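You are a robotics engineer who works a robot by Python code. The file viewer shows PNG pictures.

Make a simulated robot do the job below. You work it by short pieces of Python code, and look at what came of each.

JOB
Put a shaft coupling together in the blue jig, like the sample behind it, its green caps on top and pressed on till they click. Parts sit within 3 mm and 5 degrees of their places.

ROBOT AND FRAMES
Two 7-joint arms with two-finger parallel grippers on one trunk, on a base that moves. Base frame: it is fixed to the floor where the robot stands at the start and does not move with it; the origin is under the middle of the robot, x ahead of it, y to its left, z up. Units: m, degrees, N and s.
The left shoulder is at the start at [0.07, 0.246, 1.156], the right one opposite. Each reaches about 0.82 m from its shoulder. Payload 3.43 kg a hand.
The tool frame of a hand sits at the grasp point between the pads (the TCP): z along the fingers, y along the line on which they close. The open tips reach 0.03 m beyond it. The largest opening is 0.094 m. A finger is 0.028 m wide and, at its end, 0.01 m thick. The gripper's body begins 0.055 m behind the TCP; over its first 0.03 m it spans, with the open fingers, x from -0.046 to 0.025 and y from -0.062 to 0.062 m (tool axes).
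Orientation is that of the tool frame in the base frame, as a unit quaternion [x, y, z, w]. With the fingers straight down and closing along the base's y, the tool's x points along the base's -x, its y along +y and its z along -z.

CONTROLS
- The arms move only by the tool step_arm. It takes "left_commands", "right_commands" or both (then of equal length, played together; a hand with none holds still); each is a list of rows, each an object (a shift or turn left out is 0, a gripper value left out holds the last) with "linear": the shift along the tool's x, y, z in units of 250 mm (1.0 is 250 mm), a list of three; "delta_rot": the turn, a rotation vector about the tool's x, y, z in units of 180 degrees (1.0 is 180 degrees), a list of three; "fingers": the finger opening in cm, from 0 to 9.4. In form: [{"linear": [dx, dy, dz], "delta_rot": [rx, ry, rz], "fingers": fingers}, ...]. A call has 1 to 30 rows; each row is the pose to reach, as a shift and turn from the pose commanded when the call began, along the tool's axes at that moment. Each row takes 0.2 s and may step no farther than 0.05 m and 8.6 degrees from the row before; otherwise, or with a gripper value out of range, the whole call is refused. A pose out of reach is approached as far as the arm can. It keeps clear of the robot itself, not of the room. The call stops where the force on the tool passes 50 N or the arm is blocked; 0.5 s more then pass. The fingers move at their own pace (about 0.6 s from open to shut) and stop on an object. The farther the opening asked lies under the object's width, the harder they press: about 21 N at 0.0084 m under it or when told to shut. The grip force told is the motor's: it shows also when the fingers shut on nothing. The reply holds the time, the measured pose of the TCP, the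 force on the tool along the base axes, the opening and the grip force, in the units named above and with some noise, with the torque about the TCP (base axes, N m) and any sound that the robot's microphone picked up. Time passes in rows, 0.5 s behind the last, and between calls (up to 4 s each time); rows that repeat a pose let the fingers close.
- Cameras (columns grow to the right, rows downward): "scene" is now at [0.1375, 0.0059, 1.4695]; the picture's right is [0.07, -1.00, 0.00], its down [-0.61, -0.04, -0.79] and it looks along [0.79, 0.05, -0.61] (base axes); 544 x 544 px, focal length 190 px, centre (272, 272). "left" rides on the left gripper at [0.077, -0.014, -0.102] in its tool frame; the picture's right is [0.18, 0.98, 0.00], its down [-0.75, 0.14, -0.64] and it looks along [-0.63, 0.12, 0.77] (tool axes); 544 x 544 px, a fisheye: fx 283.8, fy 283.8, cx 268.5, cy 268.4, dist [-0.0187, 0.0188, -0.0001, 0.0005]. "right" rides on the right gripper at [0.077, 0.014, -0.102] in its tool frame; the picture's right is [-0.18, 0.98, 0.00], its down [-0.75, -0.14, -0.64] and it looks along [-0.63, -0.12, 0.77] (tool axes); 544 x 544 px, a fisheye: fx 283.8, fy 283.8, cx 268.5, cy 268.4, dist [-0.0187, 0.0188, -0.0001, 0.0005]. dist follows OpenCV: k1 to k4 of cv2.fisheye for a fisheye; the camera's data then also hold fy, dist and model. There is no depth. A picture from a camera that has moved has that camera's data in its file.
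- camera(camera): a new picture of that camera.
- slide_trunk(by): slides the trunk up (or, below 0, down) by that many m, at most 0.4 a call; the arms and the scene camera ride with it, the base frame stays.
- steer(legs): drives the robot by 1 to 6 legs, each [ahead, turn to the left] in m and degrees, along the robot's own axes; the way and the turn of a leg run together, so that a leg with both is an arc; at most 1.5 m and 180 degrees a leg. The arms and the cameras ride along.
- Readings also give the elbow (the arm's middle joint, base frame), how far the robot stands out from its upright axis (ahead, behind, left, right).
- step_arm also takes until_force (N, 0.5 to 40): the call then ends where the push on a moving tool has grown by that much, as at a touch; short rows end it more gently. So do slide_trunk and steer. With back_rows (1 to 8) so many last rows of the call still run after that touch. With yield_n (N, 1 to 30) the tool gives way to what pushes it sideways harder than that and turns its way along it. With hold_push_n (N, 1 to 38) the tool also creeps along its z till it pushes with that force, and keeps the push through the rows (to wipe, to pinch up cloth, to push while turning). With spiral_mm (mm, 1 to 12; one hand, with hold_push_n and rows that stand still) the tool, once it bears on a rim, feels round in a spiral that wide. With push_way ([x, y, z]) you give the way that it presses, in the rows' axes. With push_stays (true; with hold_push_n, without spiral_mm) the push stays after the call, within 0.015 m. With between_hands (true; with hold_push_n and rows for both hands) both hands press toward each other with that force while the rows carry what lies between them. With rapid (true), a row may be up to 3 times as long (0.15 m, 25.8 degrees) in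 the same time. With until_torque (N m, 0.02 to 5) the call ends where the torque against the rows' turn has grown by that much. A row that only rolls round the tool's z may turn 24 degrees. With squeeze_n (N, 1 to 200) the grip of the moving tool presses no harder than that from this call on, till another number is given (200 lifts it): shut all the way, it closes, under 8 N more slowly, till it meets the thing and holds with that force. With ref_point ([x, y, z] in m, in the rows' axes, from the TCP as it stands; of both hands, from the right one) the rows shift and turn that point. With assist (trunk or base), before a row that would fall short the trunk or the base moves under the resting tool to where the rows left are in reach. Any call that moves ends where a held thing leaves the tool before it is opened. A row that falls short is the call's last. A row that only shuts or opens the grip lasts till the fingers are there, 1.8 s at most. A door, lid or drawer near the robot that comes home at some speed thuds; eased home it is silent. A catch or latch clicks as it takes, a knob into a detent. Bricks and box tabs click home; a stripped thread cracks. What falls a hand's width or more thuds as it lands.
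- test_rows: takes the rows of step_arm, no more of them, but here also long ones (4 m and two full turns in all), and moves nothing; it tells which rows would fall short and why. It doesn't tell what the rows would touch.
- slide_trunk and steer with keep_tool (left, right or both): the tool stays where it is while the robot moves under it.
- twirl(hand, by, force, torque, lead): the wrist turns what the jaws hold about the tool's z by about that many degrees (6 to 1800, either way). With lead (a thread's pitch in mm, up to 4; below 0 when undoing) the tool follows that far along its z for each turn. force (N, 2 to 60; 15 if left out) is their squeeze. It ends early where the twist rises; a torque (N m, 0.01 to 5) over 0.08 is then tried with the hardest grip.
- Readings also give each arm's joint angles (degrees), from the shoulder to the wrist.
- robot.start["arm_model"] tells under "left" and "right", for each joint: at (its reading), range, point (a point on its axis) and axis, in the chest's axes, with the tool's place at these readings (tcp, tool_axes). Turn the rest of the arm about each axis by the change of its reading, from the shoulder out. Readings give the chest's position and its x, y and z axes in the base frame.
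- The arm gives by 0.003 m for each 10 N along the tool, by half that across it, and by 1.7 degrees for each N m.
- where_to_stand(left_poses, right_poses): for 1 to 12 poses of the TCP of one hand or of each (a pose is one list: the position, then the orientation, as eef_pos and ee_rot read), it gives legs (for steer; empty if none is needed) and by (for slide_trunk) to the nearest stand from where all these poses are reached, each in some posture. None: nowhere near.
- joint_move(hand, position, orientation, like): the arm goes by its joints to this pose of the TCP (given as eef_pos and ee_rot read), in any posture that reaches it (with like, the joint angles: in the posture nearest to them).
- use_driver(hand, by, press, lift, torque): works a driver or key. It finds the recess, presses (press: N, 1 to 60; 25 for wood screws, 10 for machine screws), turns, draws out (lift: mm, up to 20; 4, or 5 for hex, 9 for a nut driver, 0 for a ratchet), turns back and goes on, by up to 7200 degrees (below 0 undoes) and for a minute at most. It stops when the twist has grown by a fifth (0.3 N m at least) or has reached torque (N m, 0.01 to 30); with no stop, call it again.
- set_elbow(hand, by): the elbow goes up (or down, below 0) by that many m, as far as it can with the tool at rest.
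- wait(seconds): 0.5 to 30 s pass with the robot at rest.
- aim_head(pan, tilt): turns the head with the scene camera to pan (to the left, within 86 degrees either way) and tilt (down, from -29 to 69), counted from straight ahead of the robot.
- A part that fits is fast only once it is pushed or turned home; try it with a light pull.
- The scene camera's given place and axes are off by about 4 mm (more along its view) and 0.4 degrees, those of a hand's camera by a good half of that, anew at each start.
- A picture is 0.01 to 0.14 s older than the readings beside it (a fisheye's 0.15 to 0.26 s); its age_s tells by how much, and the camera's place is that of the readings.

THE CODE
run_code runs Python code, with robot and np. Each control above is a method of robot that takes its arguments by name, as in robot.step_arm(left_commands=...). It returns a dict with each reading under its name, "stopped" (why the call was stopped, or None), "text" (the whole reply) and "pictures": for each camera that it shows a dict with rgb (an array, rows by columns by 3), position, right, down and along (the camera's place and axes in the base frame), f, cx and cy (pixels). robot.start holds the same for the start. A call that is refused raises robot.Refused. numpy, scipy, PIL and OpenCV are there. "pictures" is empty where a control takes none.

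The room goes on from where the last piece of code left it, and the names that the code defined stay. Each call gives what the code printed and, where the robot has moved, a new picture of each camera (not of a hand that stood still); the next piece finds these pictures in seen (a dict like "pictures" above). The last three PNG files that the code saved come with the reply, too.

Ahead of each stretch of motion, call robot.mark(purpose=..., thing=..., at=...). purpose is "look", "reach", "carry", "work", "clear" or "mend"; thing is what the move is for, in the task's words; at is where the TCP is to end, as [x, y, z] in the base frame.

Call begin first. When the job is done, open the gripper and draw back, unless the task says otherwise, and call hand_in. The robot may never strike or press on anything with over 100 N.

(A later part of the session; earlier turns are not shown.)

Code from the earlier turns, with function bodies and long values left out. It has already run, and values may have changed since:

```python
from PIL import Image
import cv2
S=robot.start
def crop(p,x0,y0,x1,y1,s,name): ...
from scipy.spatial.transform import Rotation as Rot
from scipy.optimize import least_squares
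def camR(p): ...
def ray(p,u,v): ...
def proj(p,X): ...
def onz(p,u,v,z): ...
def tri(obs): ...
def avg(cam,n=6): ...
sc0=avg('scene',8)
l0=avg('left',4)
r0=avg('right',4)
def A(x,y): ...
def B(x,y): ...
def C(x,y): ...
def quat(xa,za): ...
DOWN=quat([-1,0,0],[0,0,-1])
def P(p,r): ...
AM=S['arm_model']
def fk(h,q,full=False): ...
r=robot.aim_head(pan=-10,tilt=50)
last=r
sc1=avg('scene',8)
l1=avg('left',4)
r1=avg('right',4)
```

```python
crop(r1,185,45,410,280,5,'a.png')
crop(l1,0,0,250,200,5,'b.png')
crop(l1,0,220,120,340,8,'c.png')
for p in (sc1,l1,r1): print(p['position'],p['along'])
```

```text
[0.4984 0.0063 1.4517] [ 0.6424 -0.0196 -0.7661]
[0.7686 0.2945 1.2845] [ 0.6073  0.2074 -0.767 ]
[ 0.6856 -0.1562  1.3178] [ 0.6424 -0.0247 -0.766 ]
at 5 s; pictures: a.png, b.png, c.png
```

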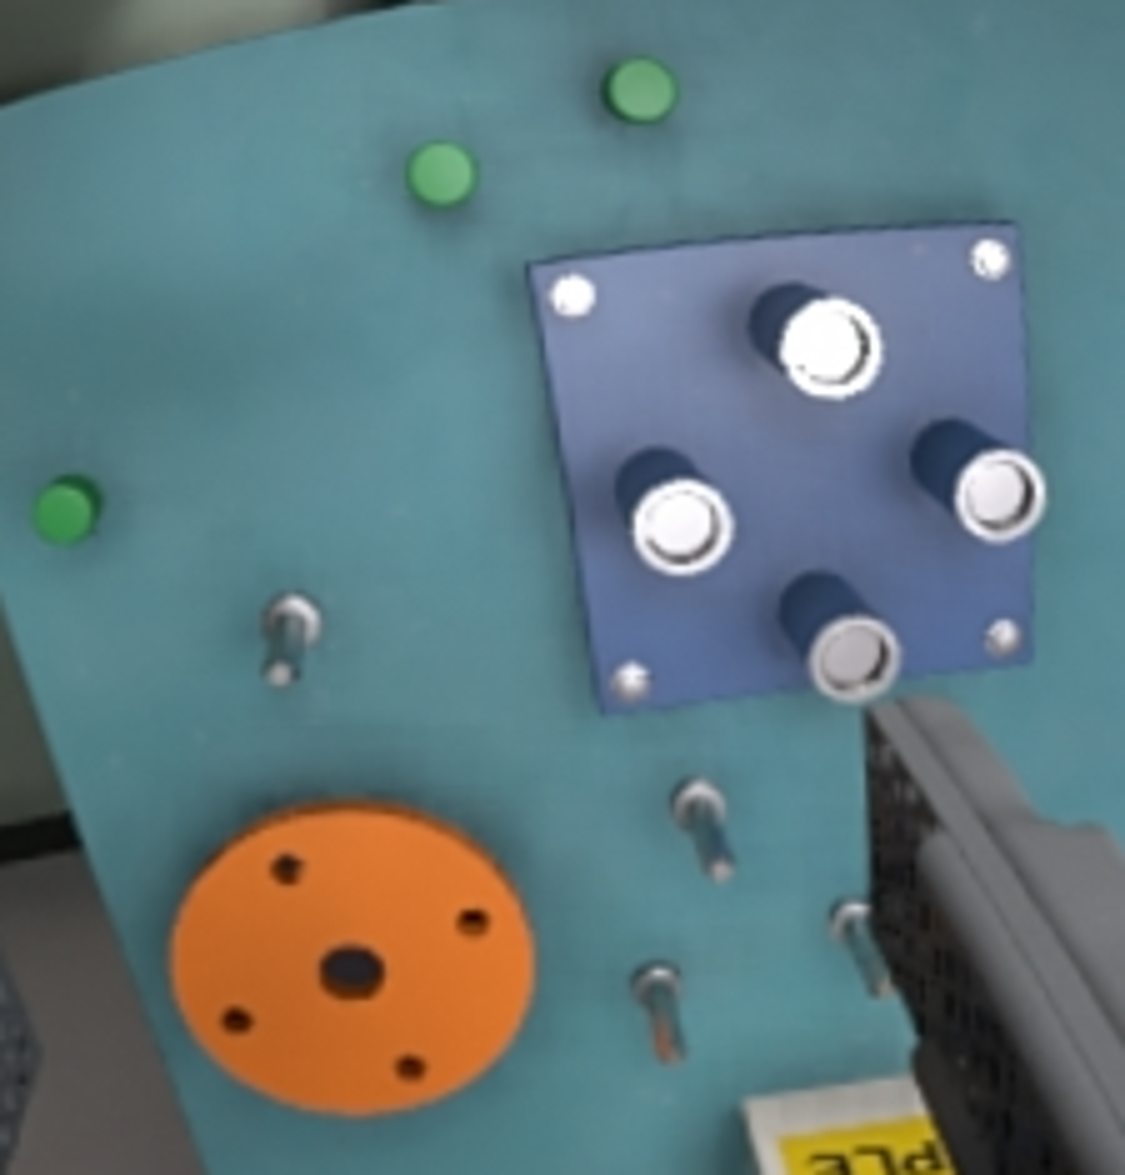

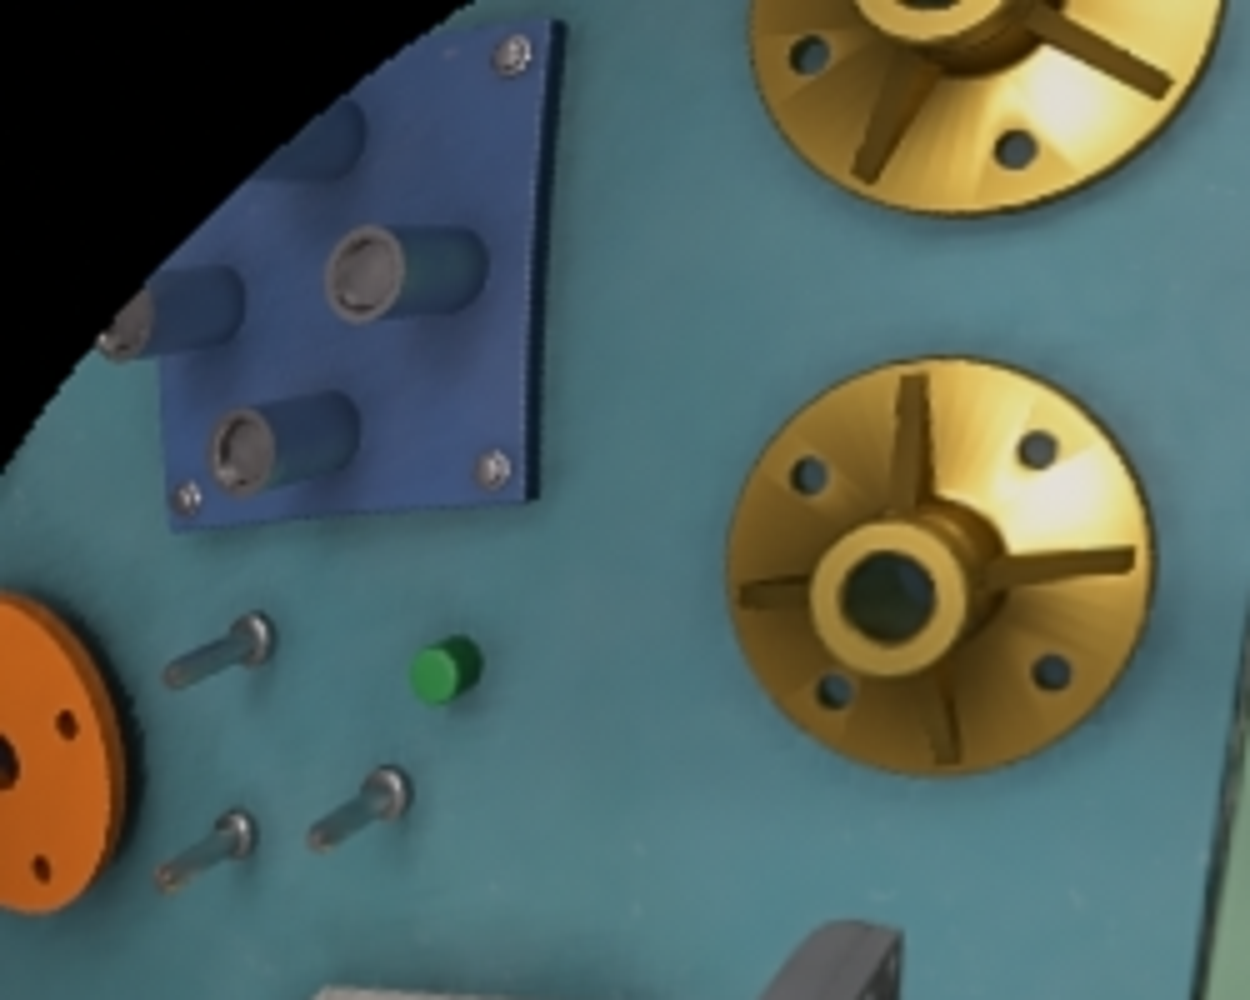

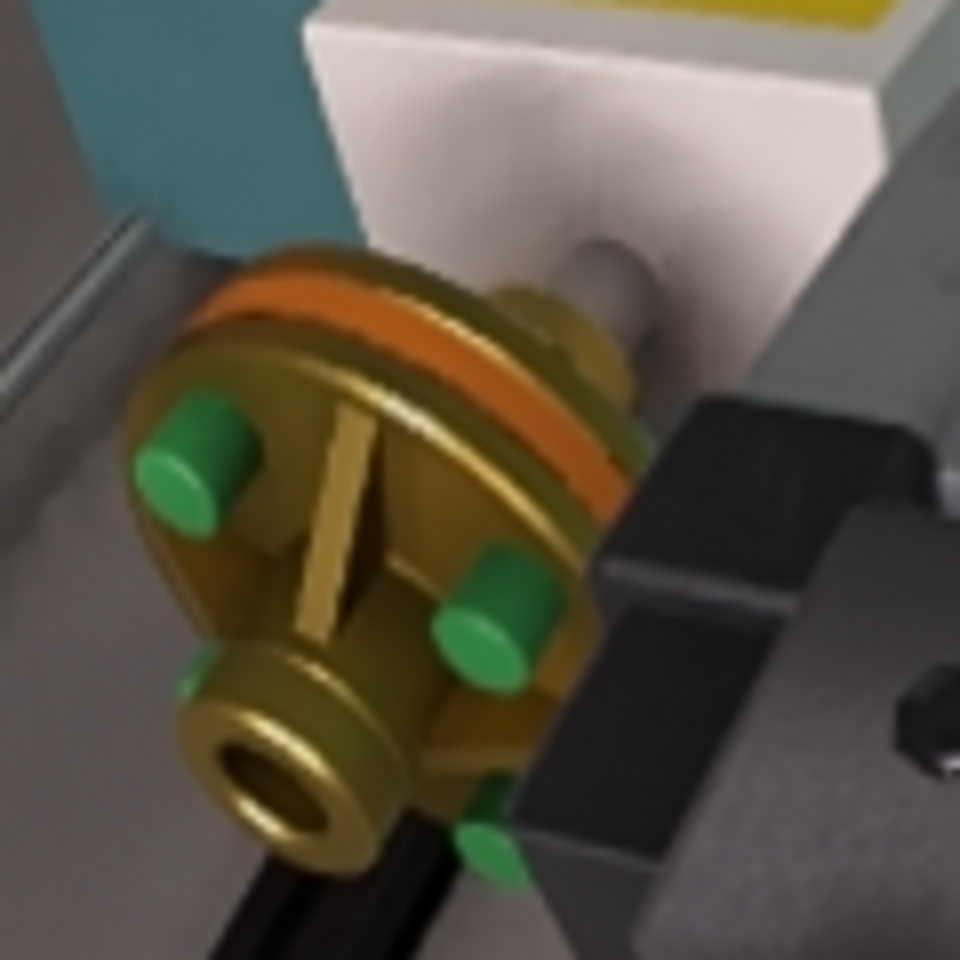

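```python
for p,c in ((sc0,'scene'),(sc1,'scene'),(l0,'left'),(l1,'left'),(r0,'right'),(r1,'right')): p['cam']=c
def mk(p,x0,y0,s): return lambda x,y:(p,x0+x/s-.5,y0+y/s-.5)
D=mk(sc1,170,160,5);E=mk(r1,185,45,5);F=mk(l1,0,0,5);G=mk(sc0,255,250,10);H=mk(l1,0,220,8)
OBS=dict(
 cap1=[A(566,688),B(309,181),C(495,283),D(666,967),E(642,89)],
 cap2=[A(649,664),B(227,221),C(388,336),D(758,918),E(442,174)],
 cap3=[A(799,574),B(112,358),C(185,491),D(912,764),E(63,514)],
 cap4=[D(465,624),F(436,675),G(232,216)],
 p1=[G(381,384),B(372,371),D(580,817),E(831,347)],
 p2=[G(471,306),D(636,735),E(683,526),F(124,320)],
 p3=[G(348,243),D(546,680),E(854,657),F(243,450)],
 p4=[G(254,317),D(485,760),E(1000,495),F(365,274)],
 s1=[G(535,492),B(299,291),C(457,376),D(683,859),E(573,295)],
 s2=[D(475,896),E(990,258),F(511,55)],
 s3=[D(446,711),E(1002,637),F(491,468)],
 s4=[D(631,683),E(630,682),F(186,497)],
 d0=[G(654,149),D(745,552),E(352,972)],
 d1=[G(705,204),D(783,598),E(287,868),B(238,551)],
 d2=[G(736,132),D(797,532),E(237,1021),B(237,612)],
 d3=[G(609,102),D(711,511),E(410,1068),F(41,869)],
 d4=[G(571,167),D(692,574),E(473,921),F(66,724)],
 tA=[D(499,541),E(881,988),F(319,838)],
 tB=[D(598,511),E(671,1050),F(167,880)],
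 tC=[D(591,595),E(721,866),F(175,676)],
 tD=[D(807,677),E(280,672),B(190,471)],
 hA=[D(498,580),F(386,794),E(855,922)],
 hB=[D(592,549),E(657,984),F(235,835)],
 hC=[D(586,631),E(698,804),F(252,638)],
 hD=[D(790,711),E(292,620),B(225,427)],
 h1=[A(203,612),B(785,306),C(933,286),D(224,931)],
 h2=[A(201,455),D(217,670),F(888,598)],
 h1a=[B(910,219),D(160,1000),C(965,195)],
 h1b=[B(757,160),D(275,1031),C(877,181)],
 h1c=[D(318,911),F(809,54)],
 h1d=[B(855,345),D(213,883),F(1014,149)],
 h2a=[B(906,496),D(189,763),F(1038,450)],
 h2b=[B(776,510),D(289,729),F(808,475)],
 h2c=[D(270,651),F(834,691)],
 h2d=[B(937,594),D(175,680),F(1051,673)],
 c1=[A(922,722),B(14,150),C(46,324)],
 c2=[A(44,781),B(1056,52),C(1041,58)],
 sm0=[D(418,206),H(275,790)],sm1=[D(459,274),H(176,497)],sm2=[D(359,264),H(480,655)],
)
CAL={c:np.zeros(6) for c in ('scene','left','right')}
def cor(p,cal=None):
    c=(cal or CAL)[p['cam']];R=camR(p);q=dict(p)
    U,_,Vt=np.linalg.svd(R);R=U@Vt
    q['position']=np.array(p['position'])+R@c[:3];R2=R@Rot.from_rotvec(c[3:]).as_matrix()
    q['right'],q['down'],q['along']=R2.T;return q
def bundle(OBS,verbose=True):
    global CAL
    names=[n for n in OBS if len(OBS[n])>1];X0=np.array([tri([(cor(p),u,v) for p,u,v in OBS[n]])[0] for n in names])
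    pics={}
    for i,n in enumerate(names):
        for p,u,v in OBS[n]: pics.setdefault(id(p),[p,[],[]]);pics[id(p)][1].append(i);pics[id(p)][2].append((u,v))
    pl=list(pics.values());cams=['scene','left','right']
    sig=np.r_[.004,.004,.006,[.007]*3,[.0023,.0023,.003,.004,.004,.004]*2]
    def res(x):
        cal={c:x[6*i:6*i+6] for i,c in enumerate(cams)};d=x[18:18+6*len(pl)].reshape(-1,6);X=x[18+6*len(pl):].reshape(-1,3)
        out=[x[:18]/sig,(d/np.r_[[.0004]*3,[.001]*3]).ravel()]
        for k,(p,idx,uv) in enumerate(pl):
            q=cor(p,{p['cam']:cal[p['cam']]+d[k]});out.append(((proj(q,X[idx])-uv)/.35).ravel())
        return np.concatenate(out)
    x0=np.r_[np.concatenate([CAL[c] for c in cams]),np.zeros(6*len(pl)),X0.ravel()]
    s=least_squares(res,x0,loss='soft_l1',x_scale=.003)
    CAL={c:s.x[6*i:6*i+6] for i,c in enumerate(cams)}
    X=dict(zip(names,s.x[18+6*len(pl):].reshape(-1,3)))
    print('rms',np.sqrt(np.mean(s.fun**2)),CAL)
    if verbose:
        for n in names: print(n,X[n])
    return X
PT=bundle(OBS)
```

```text
rms 0.48923571272367444 {'scene': array([ 0.0005,  0.0008, -0.0014, -0.0042, -0.001 , -0.0038]), 'left': array([ 0.0017,  0.0018, -0.0038, -0.0005,  0.001 ,  0.0001]), 'right': array([-0.0006, -0.001 ,  0.0023, -0.0005, -0.0008, -0.0015])}
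cap1 [ 0.6721 -0.0909  0.8638]
cap2 [ 0.6991 -0.1507  0.8635]
cap3 [ 0.802  -0.2782  0.8623]
cap4 [0.9259 0.0294 0.8632]
p1 [ 0.7468 -0.0423  0.9076]
p2 [ 0.8045 -0.0838  0.9059]
p3 [ 0.8456 -0.0271  0.9061]
p4 [0.789  0.0148 0.9067]
s1 [ 0.7388 -0.1121  0.8611]
s2 [0.7186 0.0222 0.8614]
s3 [0.8528 0.0422 0.8609]
s4 [ 0.8734 -0.0921  0.8606]
d0 [ 0.9828 -0.194   0.8742]
d1 [ 0.937  -0.2144  0.8735]
d2 [ 1.003  -0.2402  0.8741]
d3 [ 1.0289 -0.1743  0.8736]
d4 [ 0.9621 -0.1482  0.8739]
tA [0.9789 0.0025 0.8973]
tB [ 1.0077 -0.0755  0.8959]
tC [ 0.9269 -0.0635  0.8976]
tD [ 0.8527 -0.2081  0.8936]
hA [0.978  0.0032 0.8539]
hB [ 1.0076 -0.0749  0.8526]
hC [ 0.9262 -0.0639  0.8525]
hD [ 0.8502 -0.2067  0.8529]
h1 [0.6853 0.1622 0.9047]
h2 [0.8624 0.1977 0.9037]
h1a [0.6611 0.2061 0.8605]
h1b [0.6434 0.1377 0.8591]
h1c [0.7114 0.1197 0.8603]
h1d [0.7303 0.1875 0.8599]
h2a [0.8178 0.2198 0.8589]
h2b [0.8397 0.1528 0.8604]
h2c [0.9065 0.1758 0.861 ]
h2d [0.8844 0.2424 0.8605]
c1 [ 0.6738 -0.3337  0.8449]
c2 [0.5819 0.2543 0.845 ]
sm0 [1.1166 0.0547 1.0993]
sm1 [1.0755 0.0268 1.0729]
sm2 [1.088  0.0968 1.0741]
at 5 s; pictures: none, as the robot has not moved
```

```python
from scipy.spatial.transform import Slerp
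from scipy.ndimage import gaussian_filter1d
def meas(h,n=8):
    rs=[robot.camera(camera=h) for _ in range(n)]
    return np.mean([r[h+'_eef_pos'] for r in rs],0),Rot.from_quat([r[h+'_ee_rot'] for r in rs]).mean(),rs
def avg(cam,n=8):
    rs=[robot.camera(camera=cam) for _ in range(n)];ps=[r['pictures'][cam] for r in rs]
    q=dict(ps[-1]); q['rgb']=np.mean([np.array(p['rgb'],float) for p in ps],0);q['cam']=cam
    for k in ['position','right','down','along']: q[k]=np.mean([p[k] for p in ps],0)
    for h in ('left','right'):
        if h+'_eef_pos' in rs[0]:
            q[h+'_p']=np.mean([r[h+'_eef_pos'] for r in rs],0);q[h+'_R']=Rot.from_quat([r[h+'_ee_rot'] for r in rs]).mean()
    return q
r=robot.camera(camera='right');print(r.keys())
print(np.array([robot.camera(camera='right')['pictures']['right']['position'] for _ in range(4)]))
def down(yaw): return Rot.from_euler('z',yaw,degrees=True)*DOWN
CMD={h:(np.array(last[h+'_eef_pos']),Rot.from_quat(last[h+'_ee_rot'])) for h in ('left','right')}
if 'right_eef_pos' in r:
    for h in CMD: CMD[h]=meas(h)[:2]
FING={'left':9.4,'right':9.4}
def path(h,wps,v=.04,w=7.,n=None,blend=.02,ramp=2):
    """wps: (pos,rot or None,fingers or None); returns list of poses on a rounded, eased path"""
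    ps=[CMD[h][0]];Rs=[CMD[h][1]];fs=[FING[h]]
    for wp in wps:
        wp=list(wp)+[None]*(3-len(wp))
        ps.append(np.array(wp[0],float));Rs.append(wp[1] if wp[1] is not None else Rs[-1]);fs.append(wp[2] if wp[2] is not None else fs[-1])
    L=[max(np.linalg.norm(ps[i+1]-ps[i])/v,np.degrees((Rs[i].inv()*Rs[i+1]).magnitude())/w,1e-3) for i in range(len(ps)-1)]
    T=np.r_[0,np.cumsum(L)];t=np.linspace(0,T[-1],601);ps=np.array(ps)
    Pp=np.stack([np.interp(t,T,ps[:,k]) for k in range(3)],1)
    if len(wps)>1 and blend>0:
        sg=min(blend/v,min(L[0],L[-1])/2.5)/(T[-1]/600)
        ext=np.r_[2*Pp[0]-Pp[:0:-1],Pp,2*Pp[-1]-Pp[-2::-1]]
        Pp=gaussian_filter1d(ext,max(sg,.1),axis=0)[600:1201]
    if n is None: n=int(np.ceil(T[-1]+(ramp if T[-1]>1 else 0)))
    sp=np.array([min(1,(i+1)/(ramp+1),(n-i)/(ramp+1)) for i in range(n)]);s=np.minimum(np.cumsum(sp)/sp.sum()*T[-1],T[-1])
    sl=Slerp(T,Rot.concatenate(Rs))
    return [(np.array([np.interp(x,t,Pp[:,k]) for k in range(3)]),sl(x),float(np.interp(x,T,fs))) for x in s]
def rows(h,poses):
    p0,R0=CMD[h];out=[]
    for p,R,f in poses:
        d={'linear':[float(x) for x in R0.inv().apply(p-p0)/.25],'delta_rot':[float(x) for x in (R0.inv()*R).as_rotvec()/np.pi]}
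        if any(abs(q[2]-FING[h])>1e-6 for q in poses): d['fingers']=float(np.clip(f,0,9.4))
        out.append(d)
    return out
def brief(r,hs):
    print('t',r['time_s'],'stopped',r['stopped'],[l for l in r['text'].split('\n') if l.split(':')[0] not in S])
    for h in hs:
        e=(Rot.from_quat(r[h+'_ee_rot'])*CMD[h][1].inv()).as_rotvec(degrees=True)
        print(' ',h,r[h+'_eef_pos'],'cmd',CMD[h][0],'roterr',np.round(e,1),'F',r[h+'_wrist_force'],'M',r[h+'_moment'],'w',r[h+'_gripper_width'],r[h+'_gripper_force'],'q',r[h+'_joint angles'],'el',r[h+'_elbow'],'chest',r['chest position'][2])
def play(quiet=False,**kw):
    global last
    hs=[h for h in ('left','right') if h in kw];pp={h:list(kw.pop(h)) for h in hs};N=max(len(x) for x in pp.values())
    for h in hs: pp[h]+= [pp[h][-1]]*(N-len(pp[h]))
    for a in range(0,N,30):
        r=robot.step_arm(**{h+'_commands':rows(h,pp[h][a:a+30]) for h in hs},**kw);last=r
        for h in hs:
            e=pp[h][a:a+30][-1];FING[h]=e[2]
            CMD[h]=(e[0],e[1]) if not r['stopped'] else (np.array(r[h+'_eef_pos']),Rot.from_quat(r[h+'_ee_rot']))
        if r['stopped']: break
    if not quiet or r['stopped']: brief(r,hs)
    return r
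def test(**kw):
    k={}
    for h,pp in kw.items():
        if len(pp)>30: pp=[pp[i] for i in np.linspace(0,len(pp)-1,30).round().astype(int)]
        k[h+'_commands']=rows(h,pp)
    t=robot.test_rows(**k)['text'];print(t);return t
def mark(pu,th,at): robot.mark(purpose=pu,thing=th,at=[round(float(x),4) for x in at])
YAW=8.5
pp=path('right',[([.915,-.07,1.02],down(YAW),4.),([.9265,-.0637,.945],None,3.5)])
t=test(right=pp)
```

```text
dict_keys(['stopped', 'text', 'taken', 'pictures'])
[[ 0.6856 -0.1562  1.3178]
 [ 0.6856 -0.1562  1.3178]
 [ 0.6856 -0.1562  1.3178]
 [ 0.6856 -0.1562  1.3178]]
every row is in reach
at 5 s; pictures: scene
```

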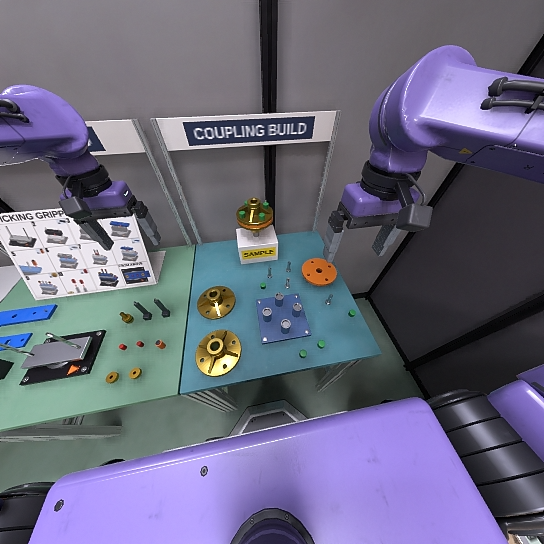

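```python
MLOG={'left':[],'right':[]}
def logm(r,h,p=None):
    p=p or r['pictures'].get(h)
    if p is None: p=robot.camera(camera=h)['pictures'][h]
    R=Rot.from_quat(r[h+'_ee_rot']);t=R.inv().apply(np.array(p['position'])-r[h+'_eef_pos']);Rm=R.inv()*Rot.from_matrix(camR(p))
    MLOG[h].append((t,Rm));return t,Rm.as_rotvec(degrees=True)
for h,a,b in (('left',l0,l1),('right',r0,r1)):
    print(logm(S,h),logm(S,h,a),logm(last,h,b))
mark('reach','pin',[.9265,-.0637,.905])
r=play(right=pp)
print(r['pictures'].keys())
r2=avg('right',6);print(logm(r,'right',r2))
crop(r2,120,0,440,320,3.5,'a.png')
sc=avg('scene',4);crop(sc,170,160,380,370,5,'b.png')
```

```text
(array([ 0.0776, -0.0165, -0.1027]), array([-33.4068, -27.4009,  75.7957])) (array([ 0.0776, -0.0165, -0.1027]), array([-33.4068, -27.4009,  75.7957])) (array([ 0.0766, -0.0147, -0.1003]), array([-33.1644, -27.5902,  75.8844]))
(array([ 0.0768,  0.0146, -0.1021]), array([-28.9378, -34.804 ,  95.9187])) (array([ 0.0768,  0.0146, -0.1021]), array([-28.9378, -34.804 ,  95.9187])) (array([ 0.0765,  0.0144, -0.1023]), array([-29.1417, -34.8385,  95.9482]))
t 7.4 stopped None ["right joints allow a turn about the tool's z of: [150.0, -270.0]"]
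  right [0.9275, -0.0611, 0.9444] cmd [ 0.9265 -0.0637  0.945 ] roterr [-0.1 -0.1  0.1] F [-0.1, 0.3, -0.4] M [-0.02, 0.0, -0.02] w 0.0344 0.0 q [114.6, 28.5, 53.7, 90.0, -44.1, -80.2, 72.5] el [0.7375, -0.3122, 1.2508] chest 1.1554
dict_keys([])
(array([ 0.0761,  0.0151, -0.1009]), array([-28.9404, -34.9391,  96.1365]))
at 7 s; pictures: scene, right, a.png, b.png
```

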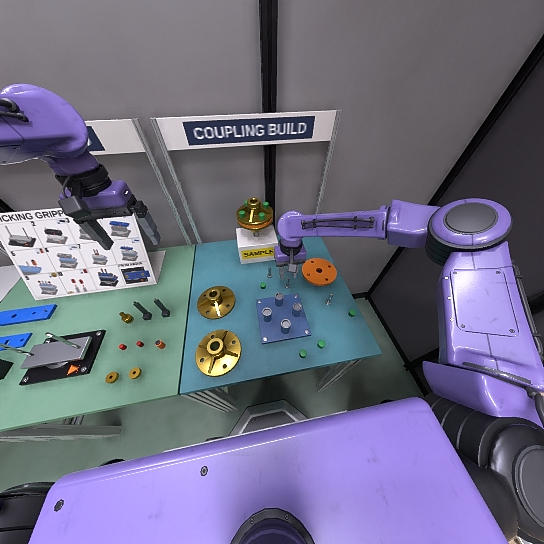

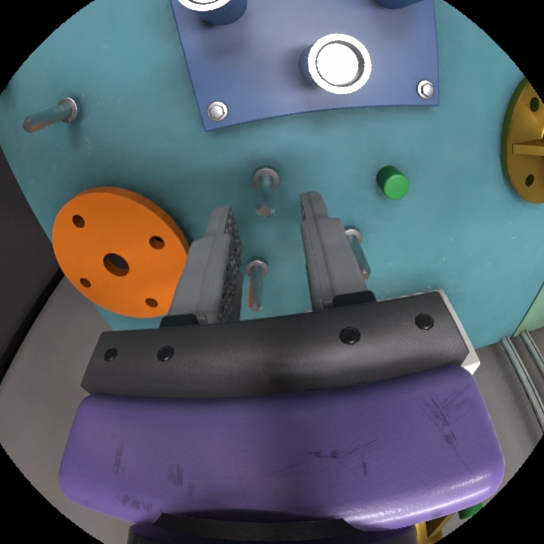

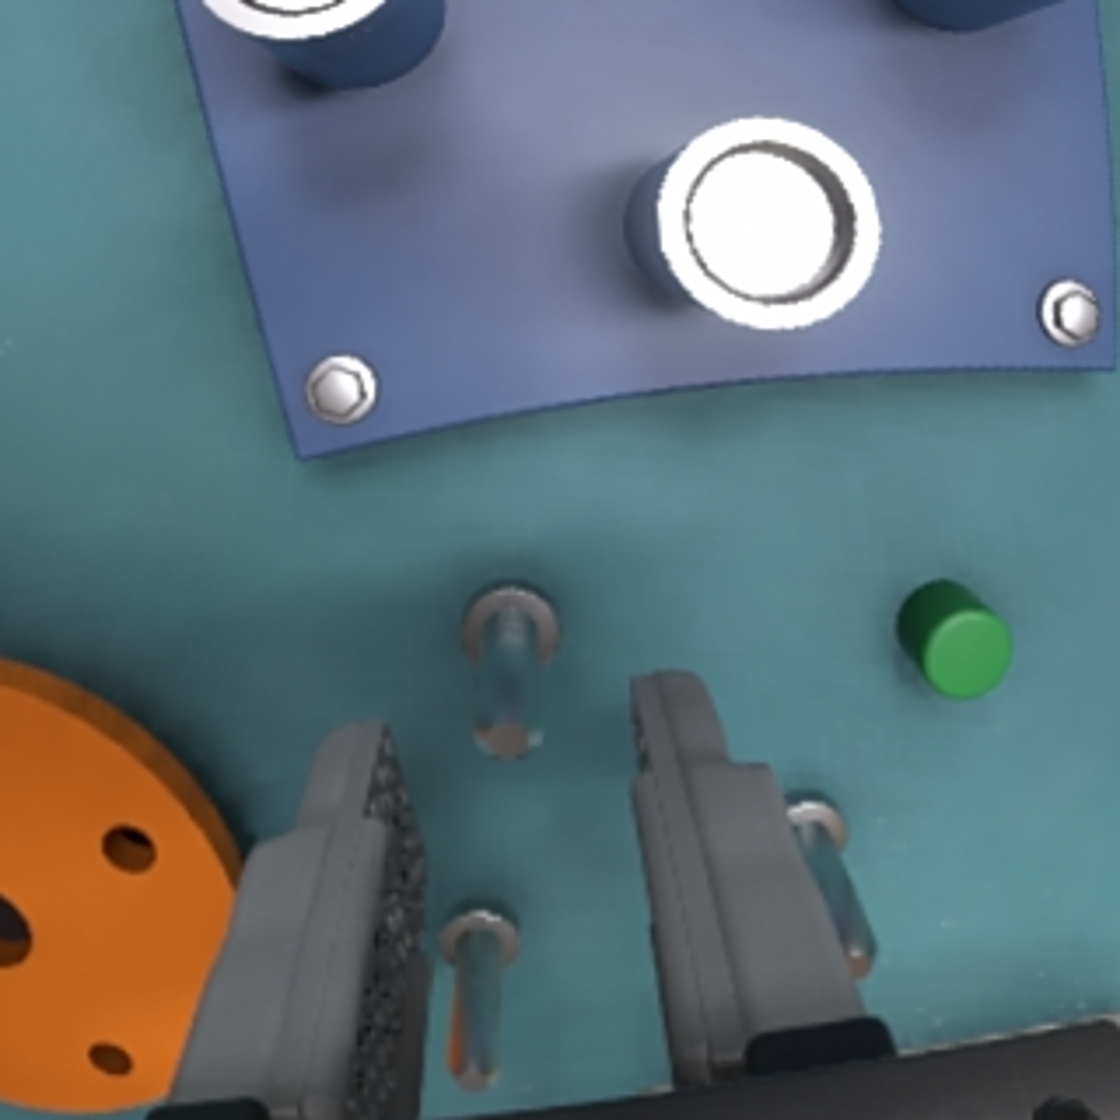

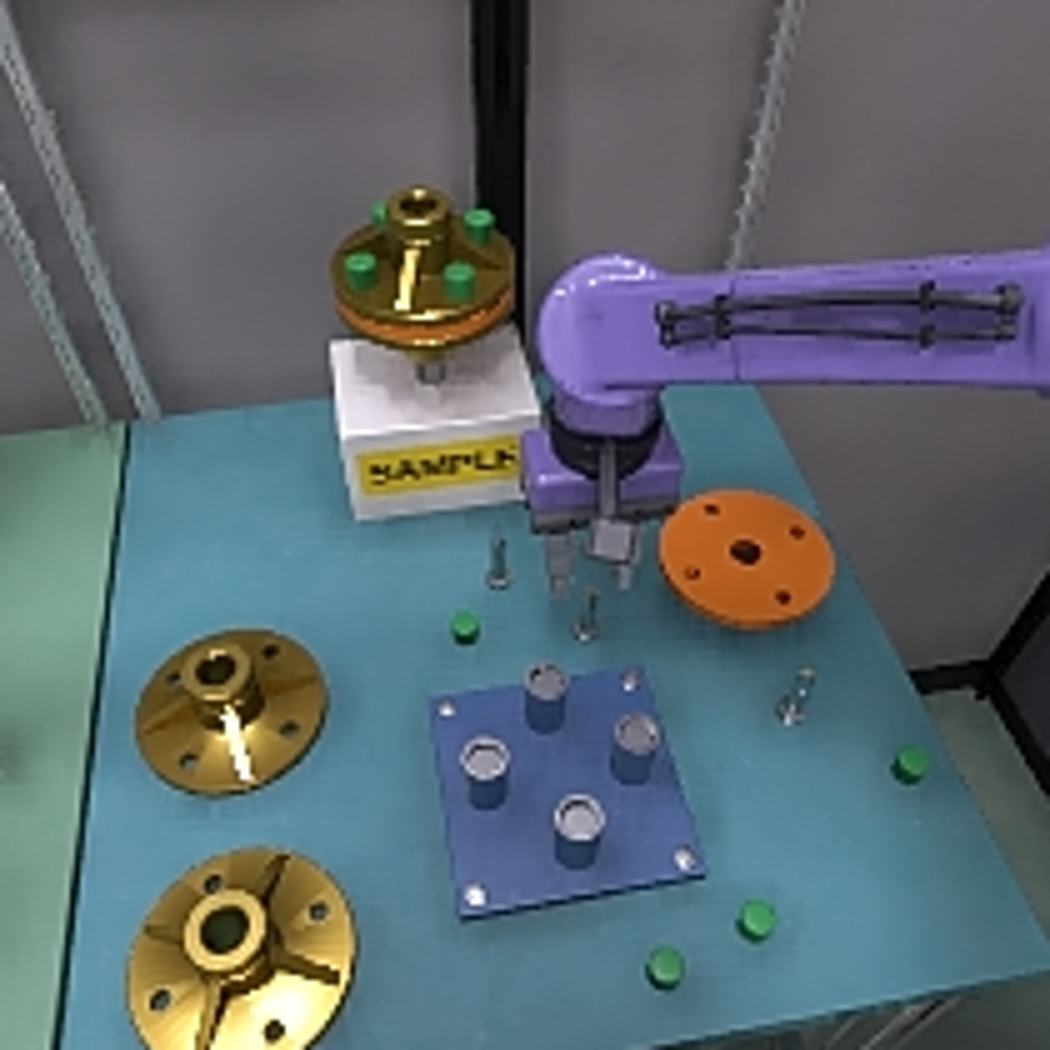

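```python
def mount(h):
    sg=1 if h=='right' else -1;a=np.radians(10.6)*sg;c=.7665;s=np.sqrt(1-c*c)
    al=np.array([-s*np.cos(a),-s*np.sin(a),c]);ri=np.array([-np.sin(a),np.cos(a),0])
    return np.array([.0768,.0144*sg,-.1018]),Rot.from_matrix(np.stack([ri,np.cross(al,ri),al],1))
def tool(p):
    t,Rm=mount(p['cam']);R=Rot.from_matrix(camR(p))*Rm.inv();return np.array(p['position'])-R.apply(t),R
def sync(h):
    p=dict(robot.camera(camera=h)['pictures'][h]);p['cam']=h;CMD[h]=tool(p);return CMD[h]
def show(h):
    p=dict(robot.camera(camera=h)['pictures'][h]);p['cam']=h;t,R=tool(p);print('  true',h,t,'err mm',np.round((t-CMD[h][0])*1e3,1),'rot',np.round((R*CMD[h][1].inv()).as_rotvec(degrees=True),2))
show('right')
I=mk(r2,120,0,3.5)
for n,xy in dict(p3=(769,223),s4=(341,390),s3=(1072,313),cap4=(967,654),tC=(508,741),tB=(476,1077),tA=(858,965),hC=(511,630),hB=(481,940),d4=(129,849),d3=(110,1058)).items(): OBS[n].append(I(*xy))
OBS['d0'].append((r2,116,263.7));OBS['d1'].append((r2,78.5,220.5));OBS['d2'].append((r2,85,282.3))
PT=bundle(OBS)
t,R=tool(r2);q=cor(r2)
for xy in [(388,724),(633,680)]:
    print(R.inv().apply(onz(q,*I(*xy)[1:],t[2]-.03)-t))
def circ(c,r,n=60,R=None):
    a=np.linspace(0,2*np.pi,n,endpoint=False);P_=np.stack([r*np.cos(a),r*np.sin(a),0*a],1)
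    return np.array(c)+(P_ if R is None else R.apply(P_))
def over(p,x0,y0,x1,y1,s,name,curves=(),gain=1.):
    im=Image.fromarray(np.clip(np.array(p['rgb'])*gain,0,255).astype(np.uint8)).crop((x0,y0,x1,y1)).resize((int((x1-x0)*s),int((y1-y0)*s)),Image.BICUBIC)
    a=np.array(im);q=cor(p);cols=[(255,0,0),(255,255,0),(0,255,0),(255,0,255),(0,255,255)]
    for i,c in enumerate(curves):
        for u,v in proj(q,c): cv2.circle(a,(int(round((u+.5-x0)*s-.5)),int(round((v+.5-y0)*s-.5))),1,cols[i%5],-1)
    Image.fromarray(a).save(name)
over(r2,230,20,390,230,6,'a.png',[circ(PT['p3'],.0135),circ(PT['p3'],.0102),circ(PT['hC'],.009,30),circ(PT['tC'],.0025,12)])
over(r2,0,70,210,330,4.5,'b.png')
```

```text
true right [ 0.9281 -0.0605  0.9434] err mm [ 1.6  3.2 -1.6] rot [-0.11 -0.1  -0.  ]
rms 0.564003750687754 {'scene': array([ 0.0009,  0.0004, -0.0015, -0.0039, -0.0023, -0.0028]), 'left': array([ 0.0021,  0.0027, -0.0042, -0.0006,  0.001 ,  0.0006]), 'right': array([-0.0005, -0.0021,  0.0024, -0.0027,  0.0004, -0.0013])}
cap1 [ 0.6726 -0.0903  0.8642]
cap2 [ 0.6995 -0.15    0.864 ]
cap3 [ 0.8021 -0.2772  0.863 ]
cap4 [0.9259 0.03   0.8641]
p1 [ 0.7471 -0.0418  0.9082]
p2 [ 0.8046 -0.0832  0.9067]
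p3 [ 0.8456 -0.0268  0.9068]
p4 [0.7892 0.0153 0.9074]
s1 [ 0.7391 -0.1114  0.8618]
s2 [0.7189 0.0227 0.8621]
s3 [0.8531 0.043  0.862 ]
s4 [ 0.8737 -0.0913  0.8615]
d0 [ 0.9822 -0.1931  0.8741]
d1 [ 0.9367 -0.2133  0.874 ]
d2 [ 1.0025 -0.2392  0.8749]
d3 [ 1.0284 -0.1737  0.8744]
d4 [ 0.962  -0.1473  0.8748]
tA [0.978  0.0041 0.8997]
tB [ 1.0078 -0.0738  0.899 ]
tC [ 0.9277 -0.0633  0.8985]
tD [ 0.8527 -0.2071  0.8944]
hA [0.978  0.0039 0.855 ]
hB [ 1.0076 -0.0741  0.8539]
hC [ 0.9264 -0.0633  0.8535]
hD [ 0.8503 -0.2057  0.8537]
h1 [0.6856 0.1629 0.9053]
h2 [0.8627 0.1983 0.9046]
h1a [0.6615 0.2068 0.861 ]
h1b [0.6438 0.1384 0.8596]
h1c [0.7117 0.1203 0.8612]
h1d [0.7306 0.1882 0.8608]
h2a [0.8181 0.2204 0.8597]
h2b [0.84   0.1534 0.8612]
h2c [0.9068 0.1764 0.862 ]
h2d [0.8848 0.243  0.8614]
c1 [ 0.6739 -0.3328  0.8454]
c2 [0.5824 0.2551 0.8453]
sm0 [1.1169 0.055  1.1001]
sm1 [1.0758 0.0271 1.0738]
sm2 [1.0884 0.0972 1.0749]
[ 0.0147 -0.0175  0.03  ]
[0.0152 0.0185 0.0299]
at 7 s; pictures: a.png, b.png
```

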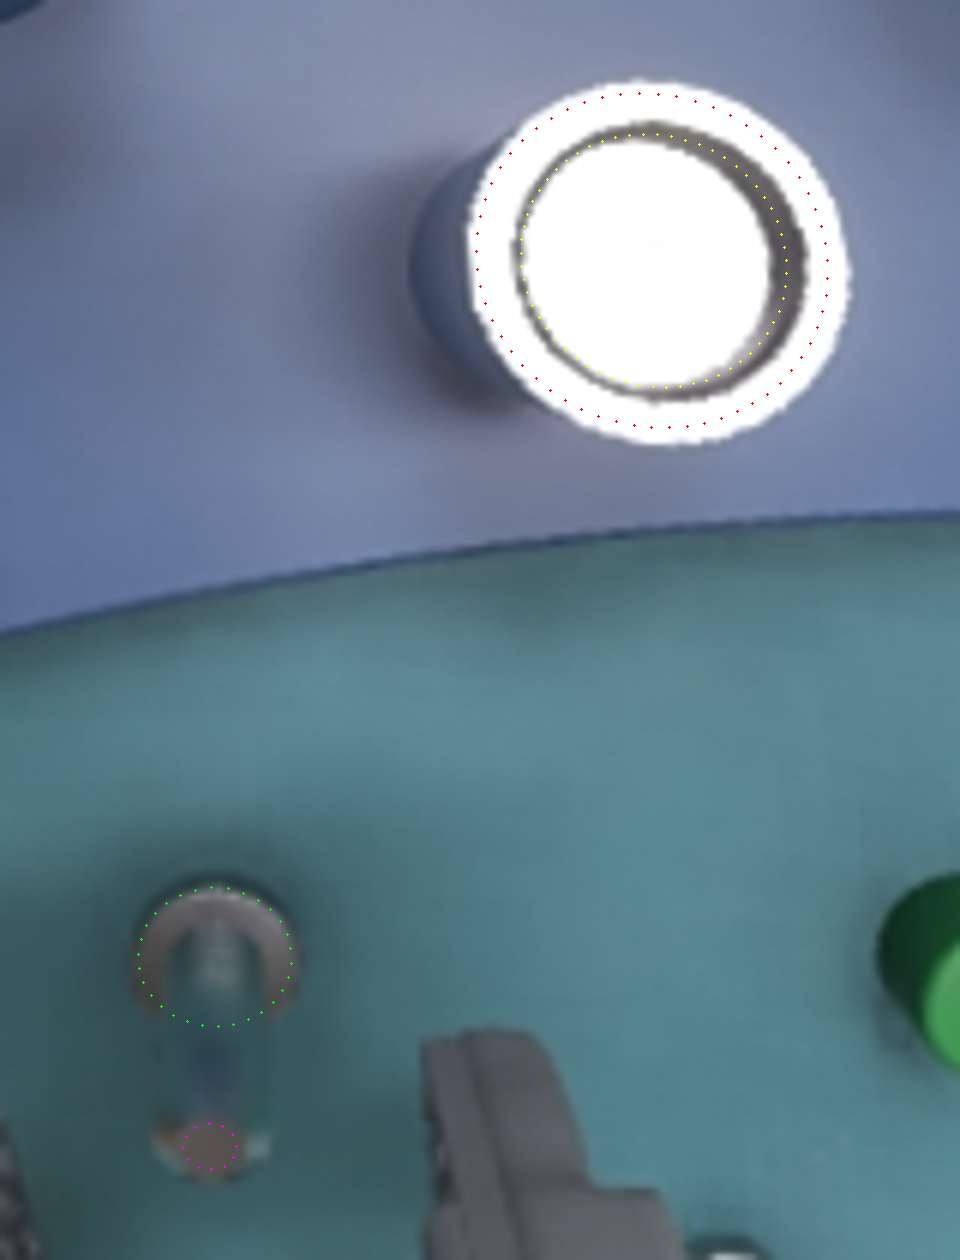

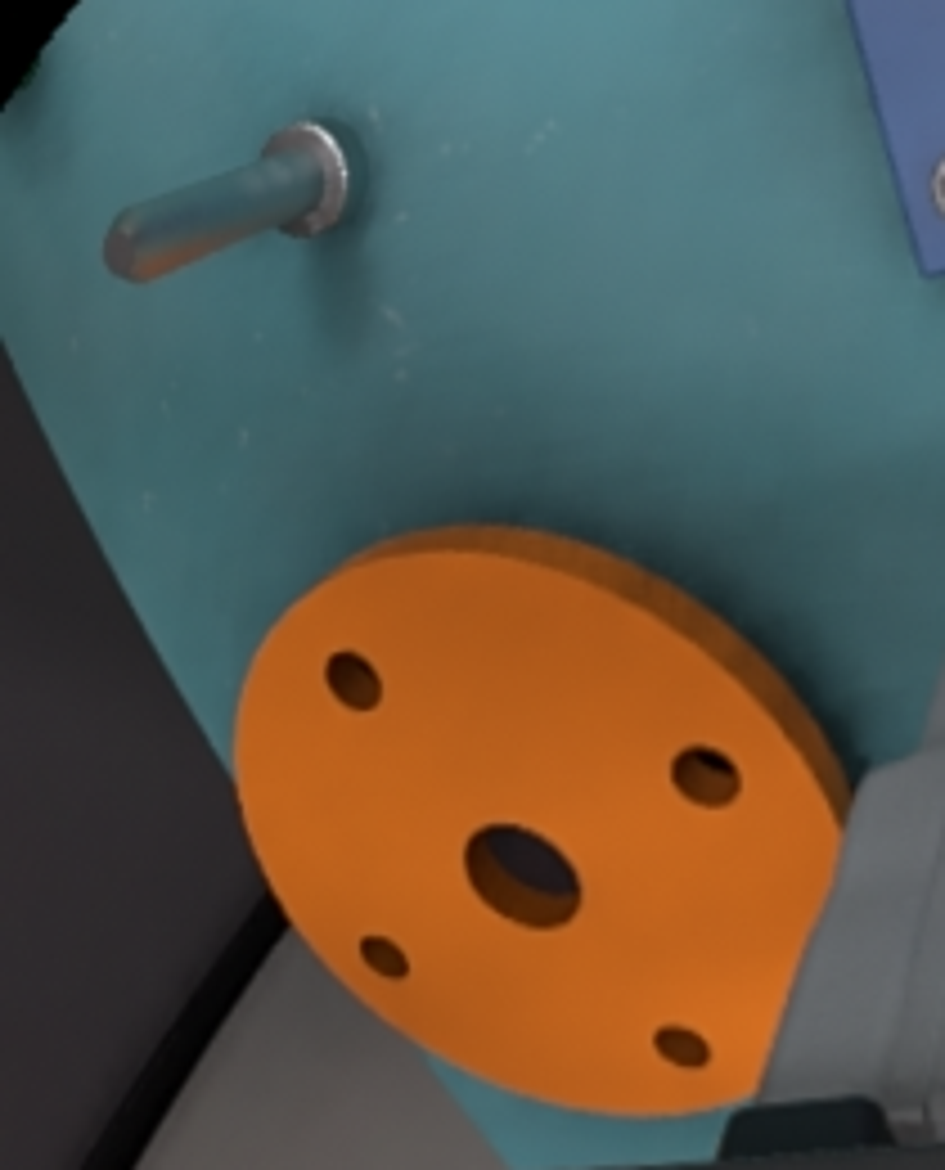

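```python
def grip(h,f,n=1,**kw): return play(**{h:[(CMD[h][0],CMD[h][1],f)]*n},**kw)
sync('right')
tg=np.array([.9268,-.0633,.908])
mark('reach','pin',tg)
pp=path('right',[(tg,down(YAW),2.4)],v=.02)
pp+=[(tg,down(YAW),0.)]
r=play(right=pp);show('right')
r3=avg('right',6)
over(r3,180,0,400,280,4,'a.png',[circ(PT['p3'],.0147),circ(PT['p3'],.011),circ([.9268,-.0633,.853],.0098,30)])
```

```text
t 9.0 stopped None ["right joints allow a turn about the tool's z of: [150.0, -260.0]"]
  right [0.9255, -0.0648, 0.9097] cmd [ 0.9268 -0.0633  0.908 ] roterr [0.2 0.  0.1] F [0.5, -1.4, 0.7] M [-0.02, -0.03, -0.01] w 0.0106 21.2 q [110.6, 29.1, 53.2, 90.3, -48.8, -76.3, 71.9] el [0.7433, -0.3148, 1.2321] chest 1.1566
  true right [ 0.9259 -0.0661  0.9088] err mm [-0.9 -2.8  0.8] rot [ 0.14 -0.03  0.17]
at 9 s; pictures: scene, right, a.png
```

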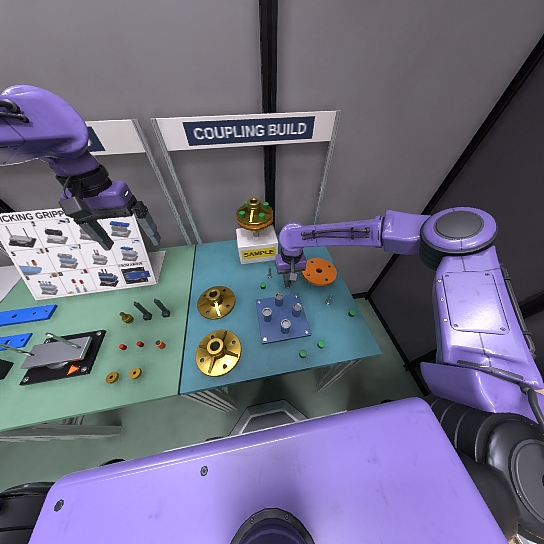

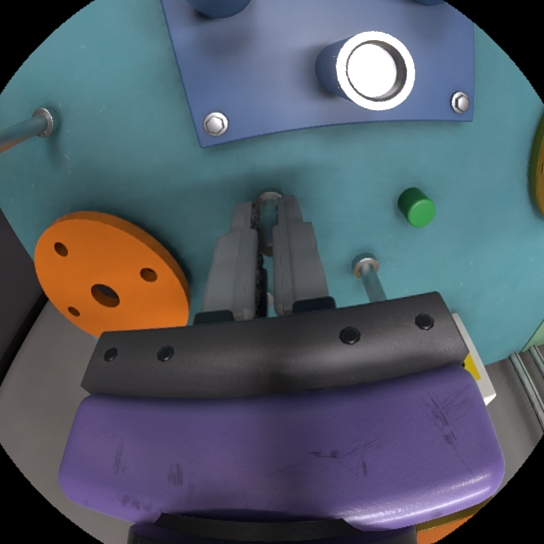

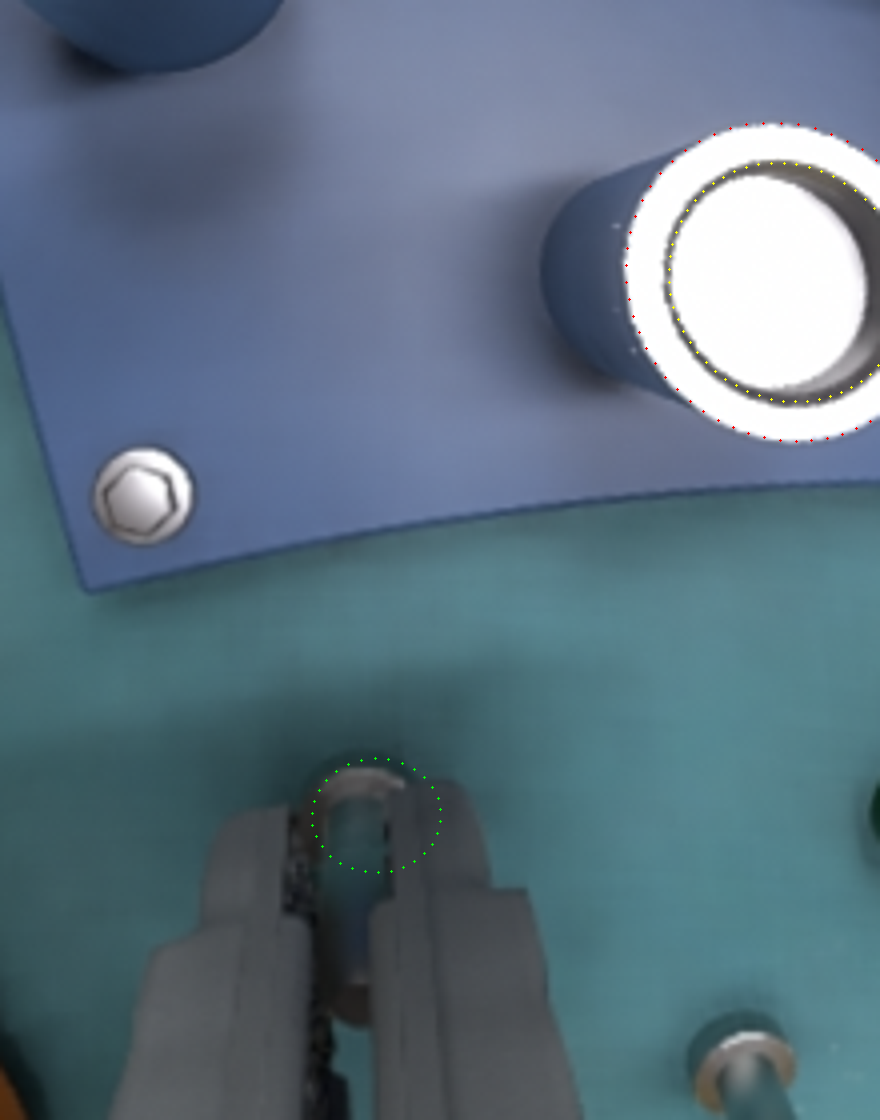

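```python
sync('right')
U=np.array([np.cos(np.radians(YAW)),np.sin(np.radians(YAW)),0]);V=np.array([-U[1],U[0],0]);Z=np.array([0,0,1.])
def xyz(p,z): return np.array([p[0],p[1],z])
off=.0013*U
tg=xyz(PT['p3']-off,.977)
mark('carry','pin',xyz(tg,.963))
pp=path('right',[(xyz(CMD['right'][0],.995),down(YAW)),(xyz(tg,1.0),),(tg,)],v=.025,blend=.012,ramp=3)
r=play(right=pp);show('right')
r4=avg('right',6);show('right')
t,R=tool(r4)
over(r4,180,0,400,280,4,'a.png',[circ(PT['p3'],.0147),circ(PT['p3'],.011),circ(xyz(t+off,t[2]-.056),.0098,30)])
over(r4,60,0,500,220,2.5,'b.png',[circ(PT[k],.0147) for k in ('p1','p2','p3','p4')])
```

```text
t 11.6 stopped None ["right joints allow a turn about the tool's z of: [140.0, -310.0]"]
  right [0.8426, -0.027, 0.9773] cmd [ 0.8443 -0.027   0.977 ] roterr [0.2 0.  0.1] F [0.1, 0.1, -0.4] M [0.02, 0.01, -0.01] w 0.0106 20.6 q [123.1, 29.0, 55.2, 107.0, -43.2, -79.0, 86.1] el [0.724, -0.3158, 1.2852] chest 1.1566
  true right [ 0.8436 -0.0259  0.9772] err mm [-0.7  1.1  0.2] rot [0.21 0.01 0.18]
  true right [ 0.8436 -0.0259  0.9772] err mm [-0.7  1.1  0.2] rot [0.21 0.01 0.18]
at 12 s; pictures: scene, right, a.png, b.png
```

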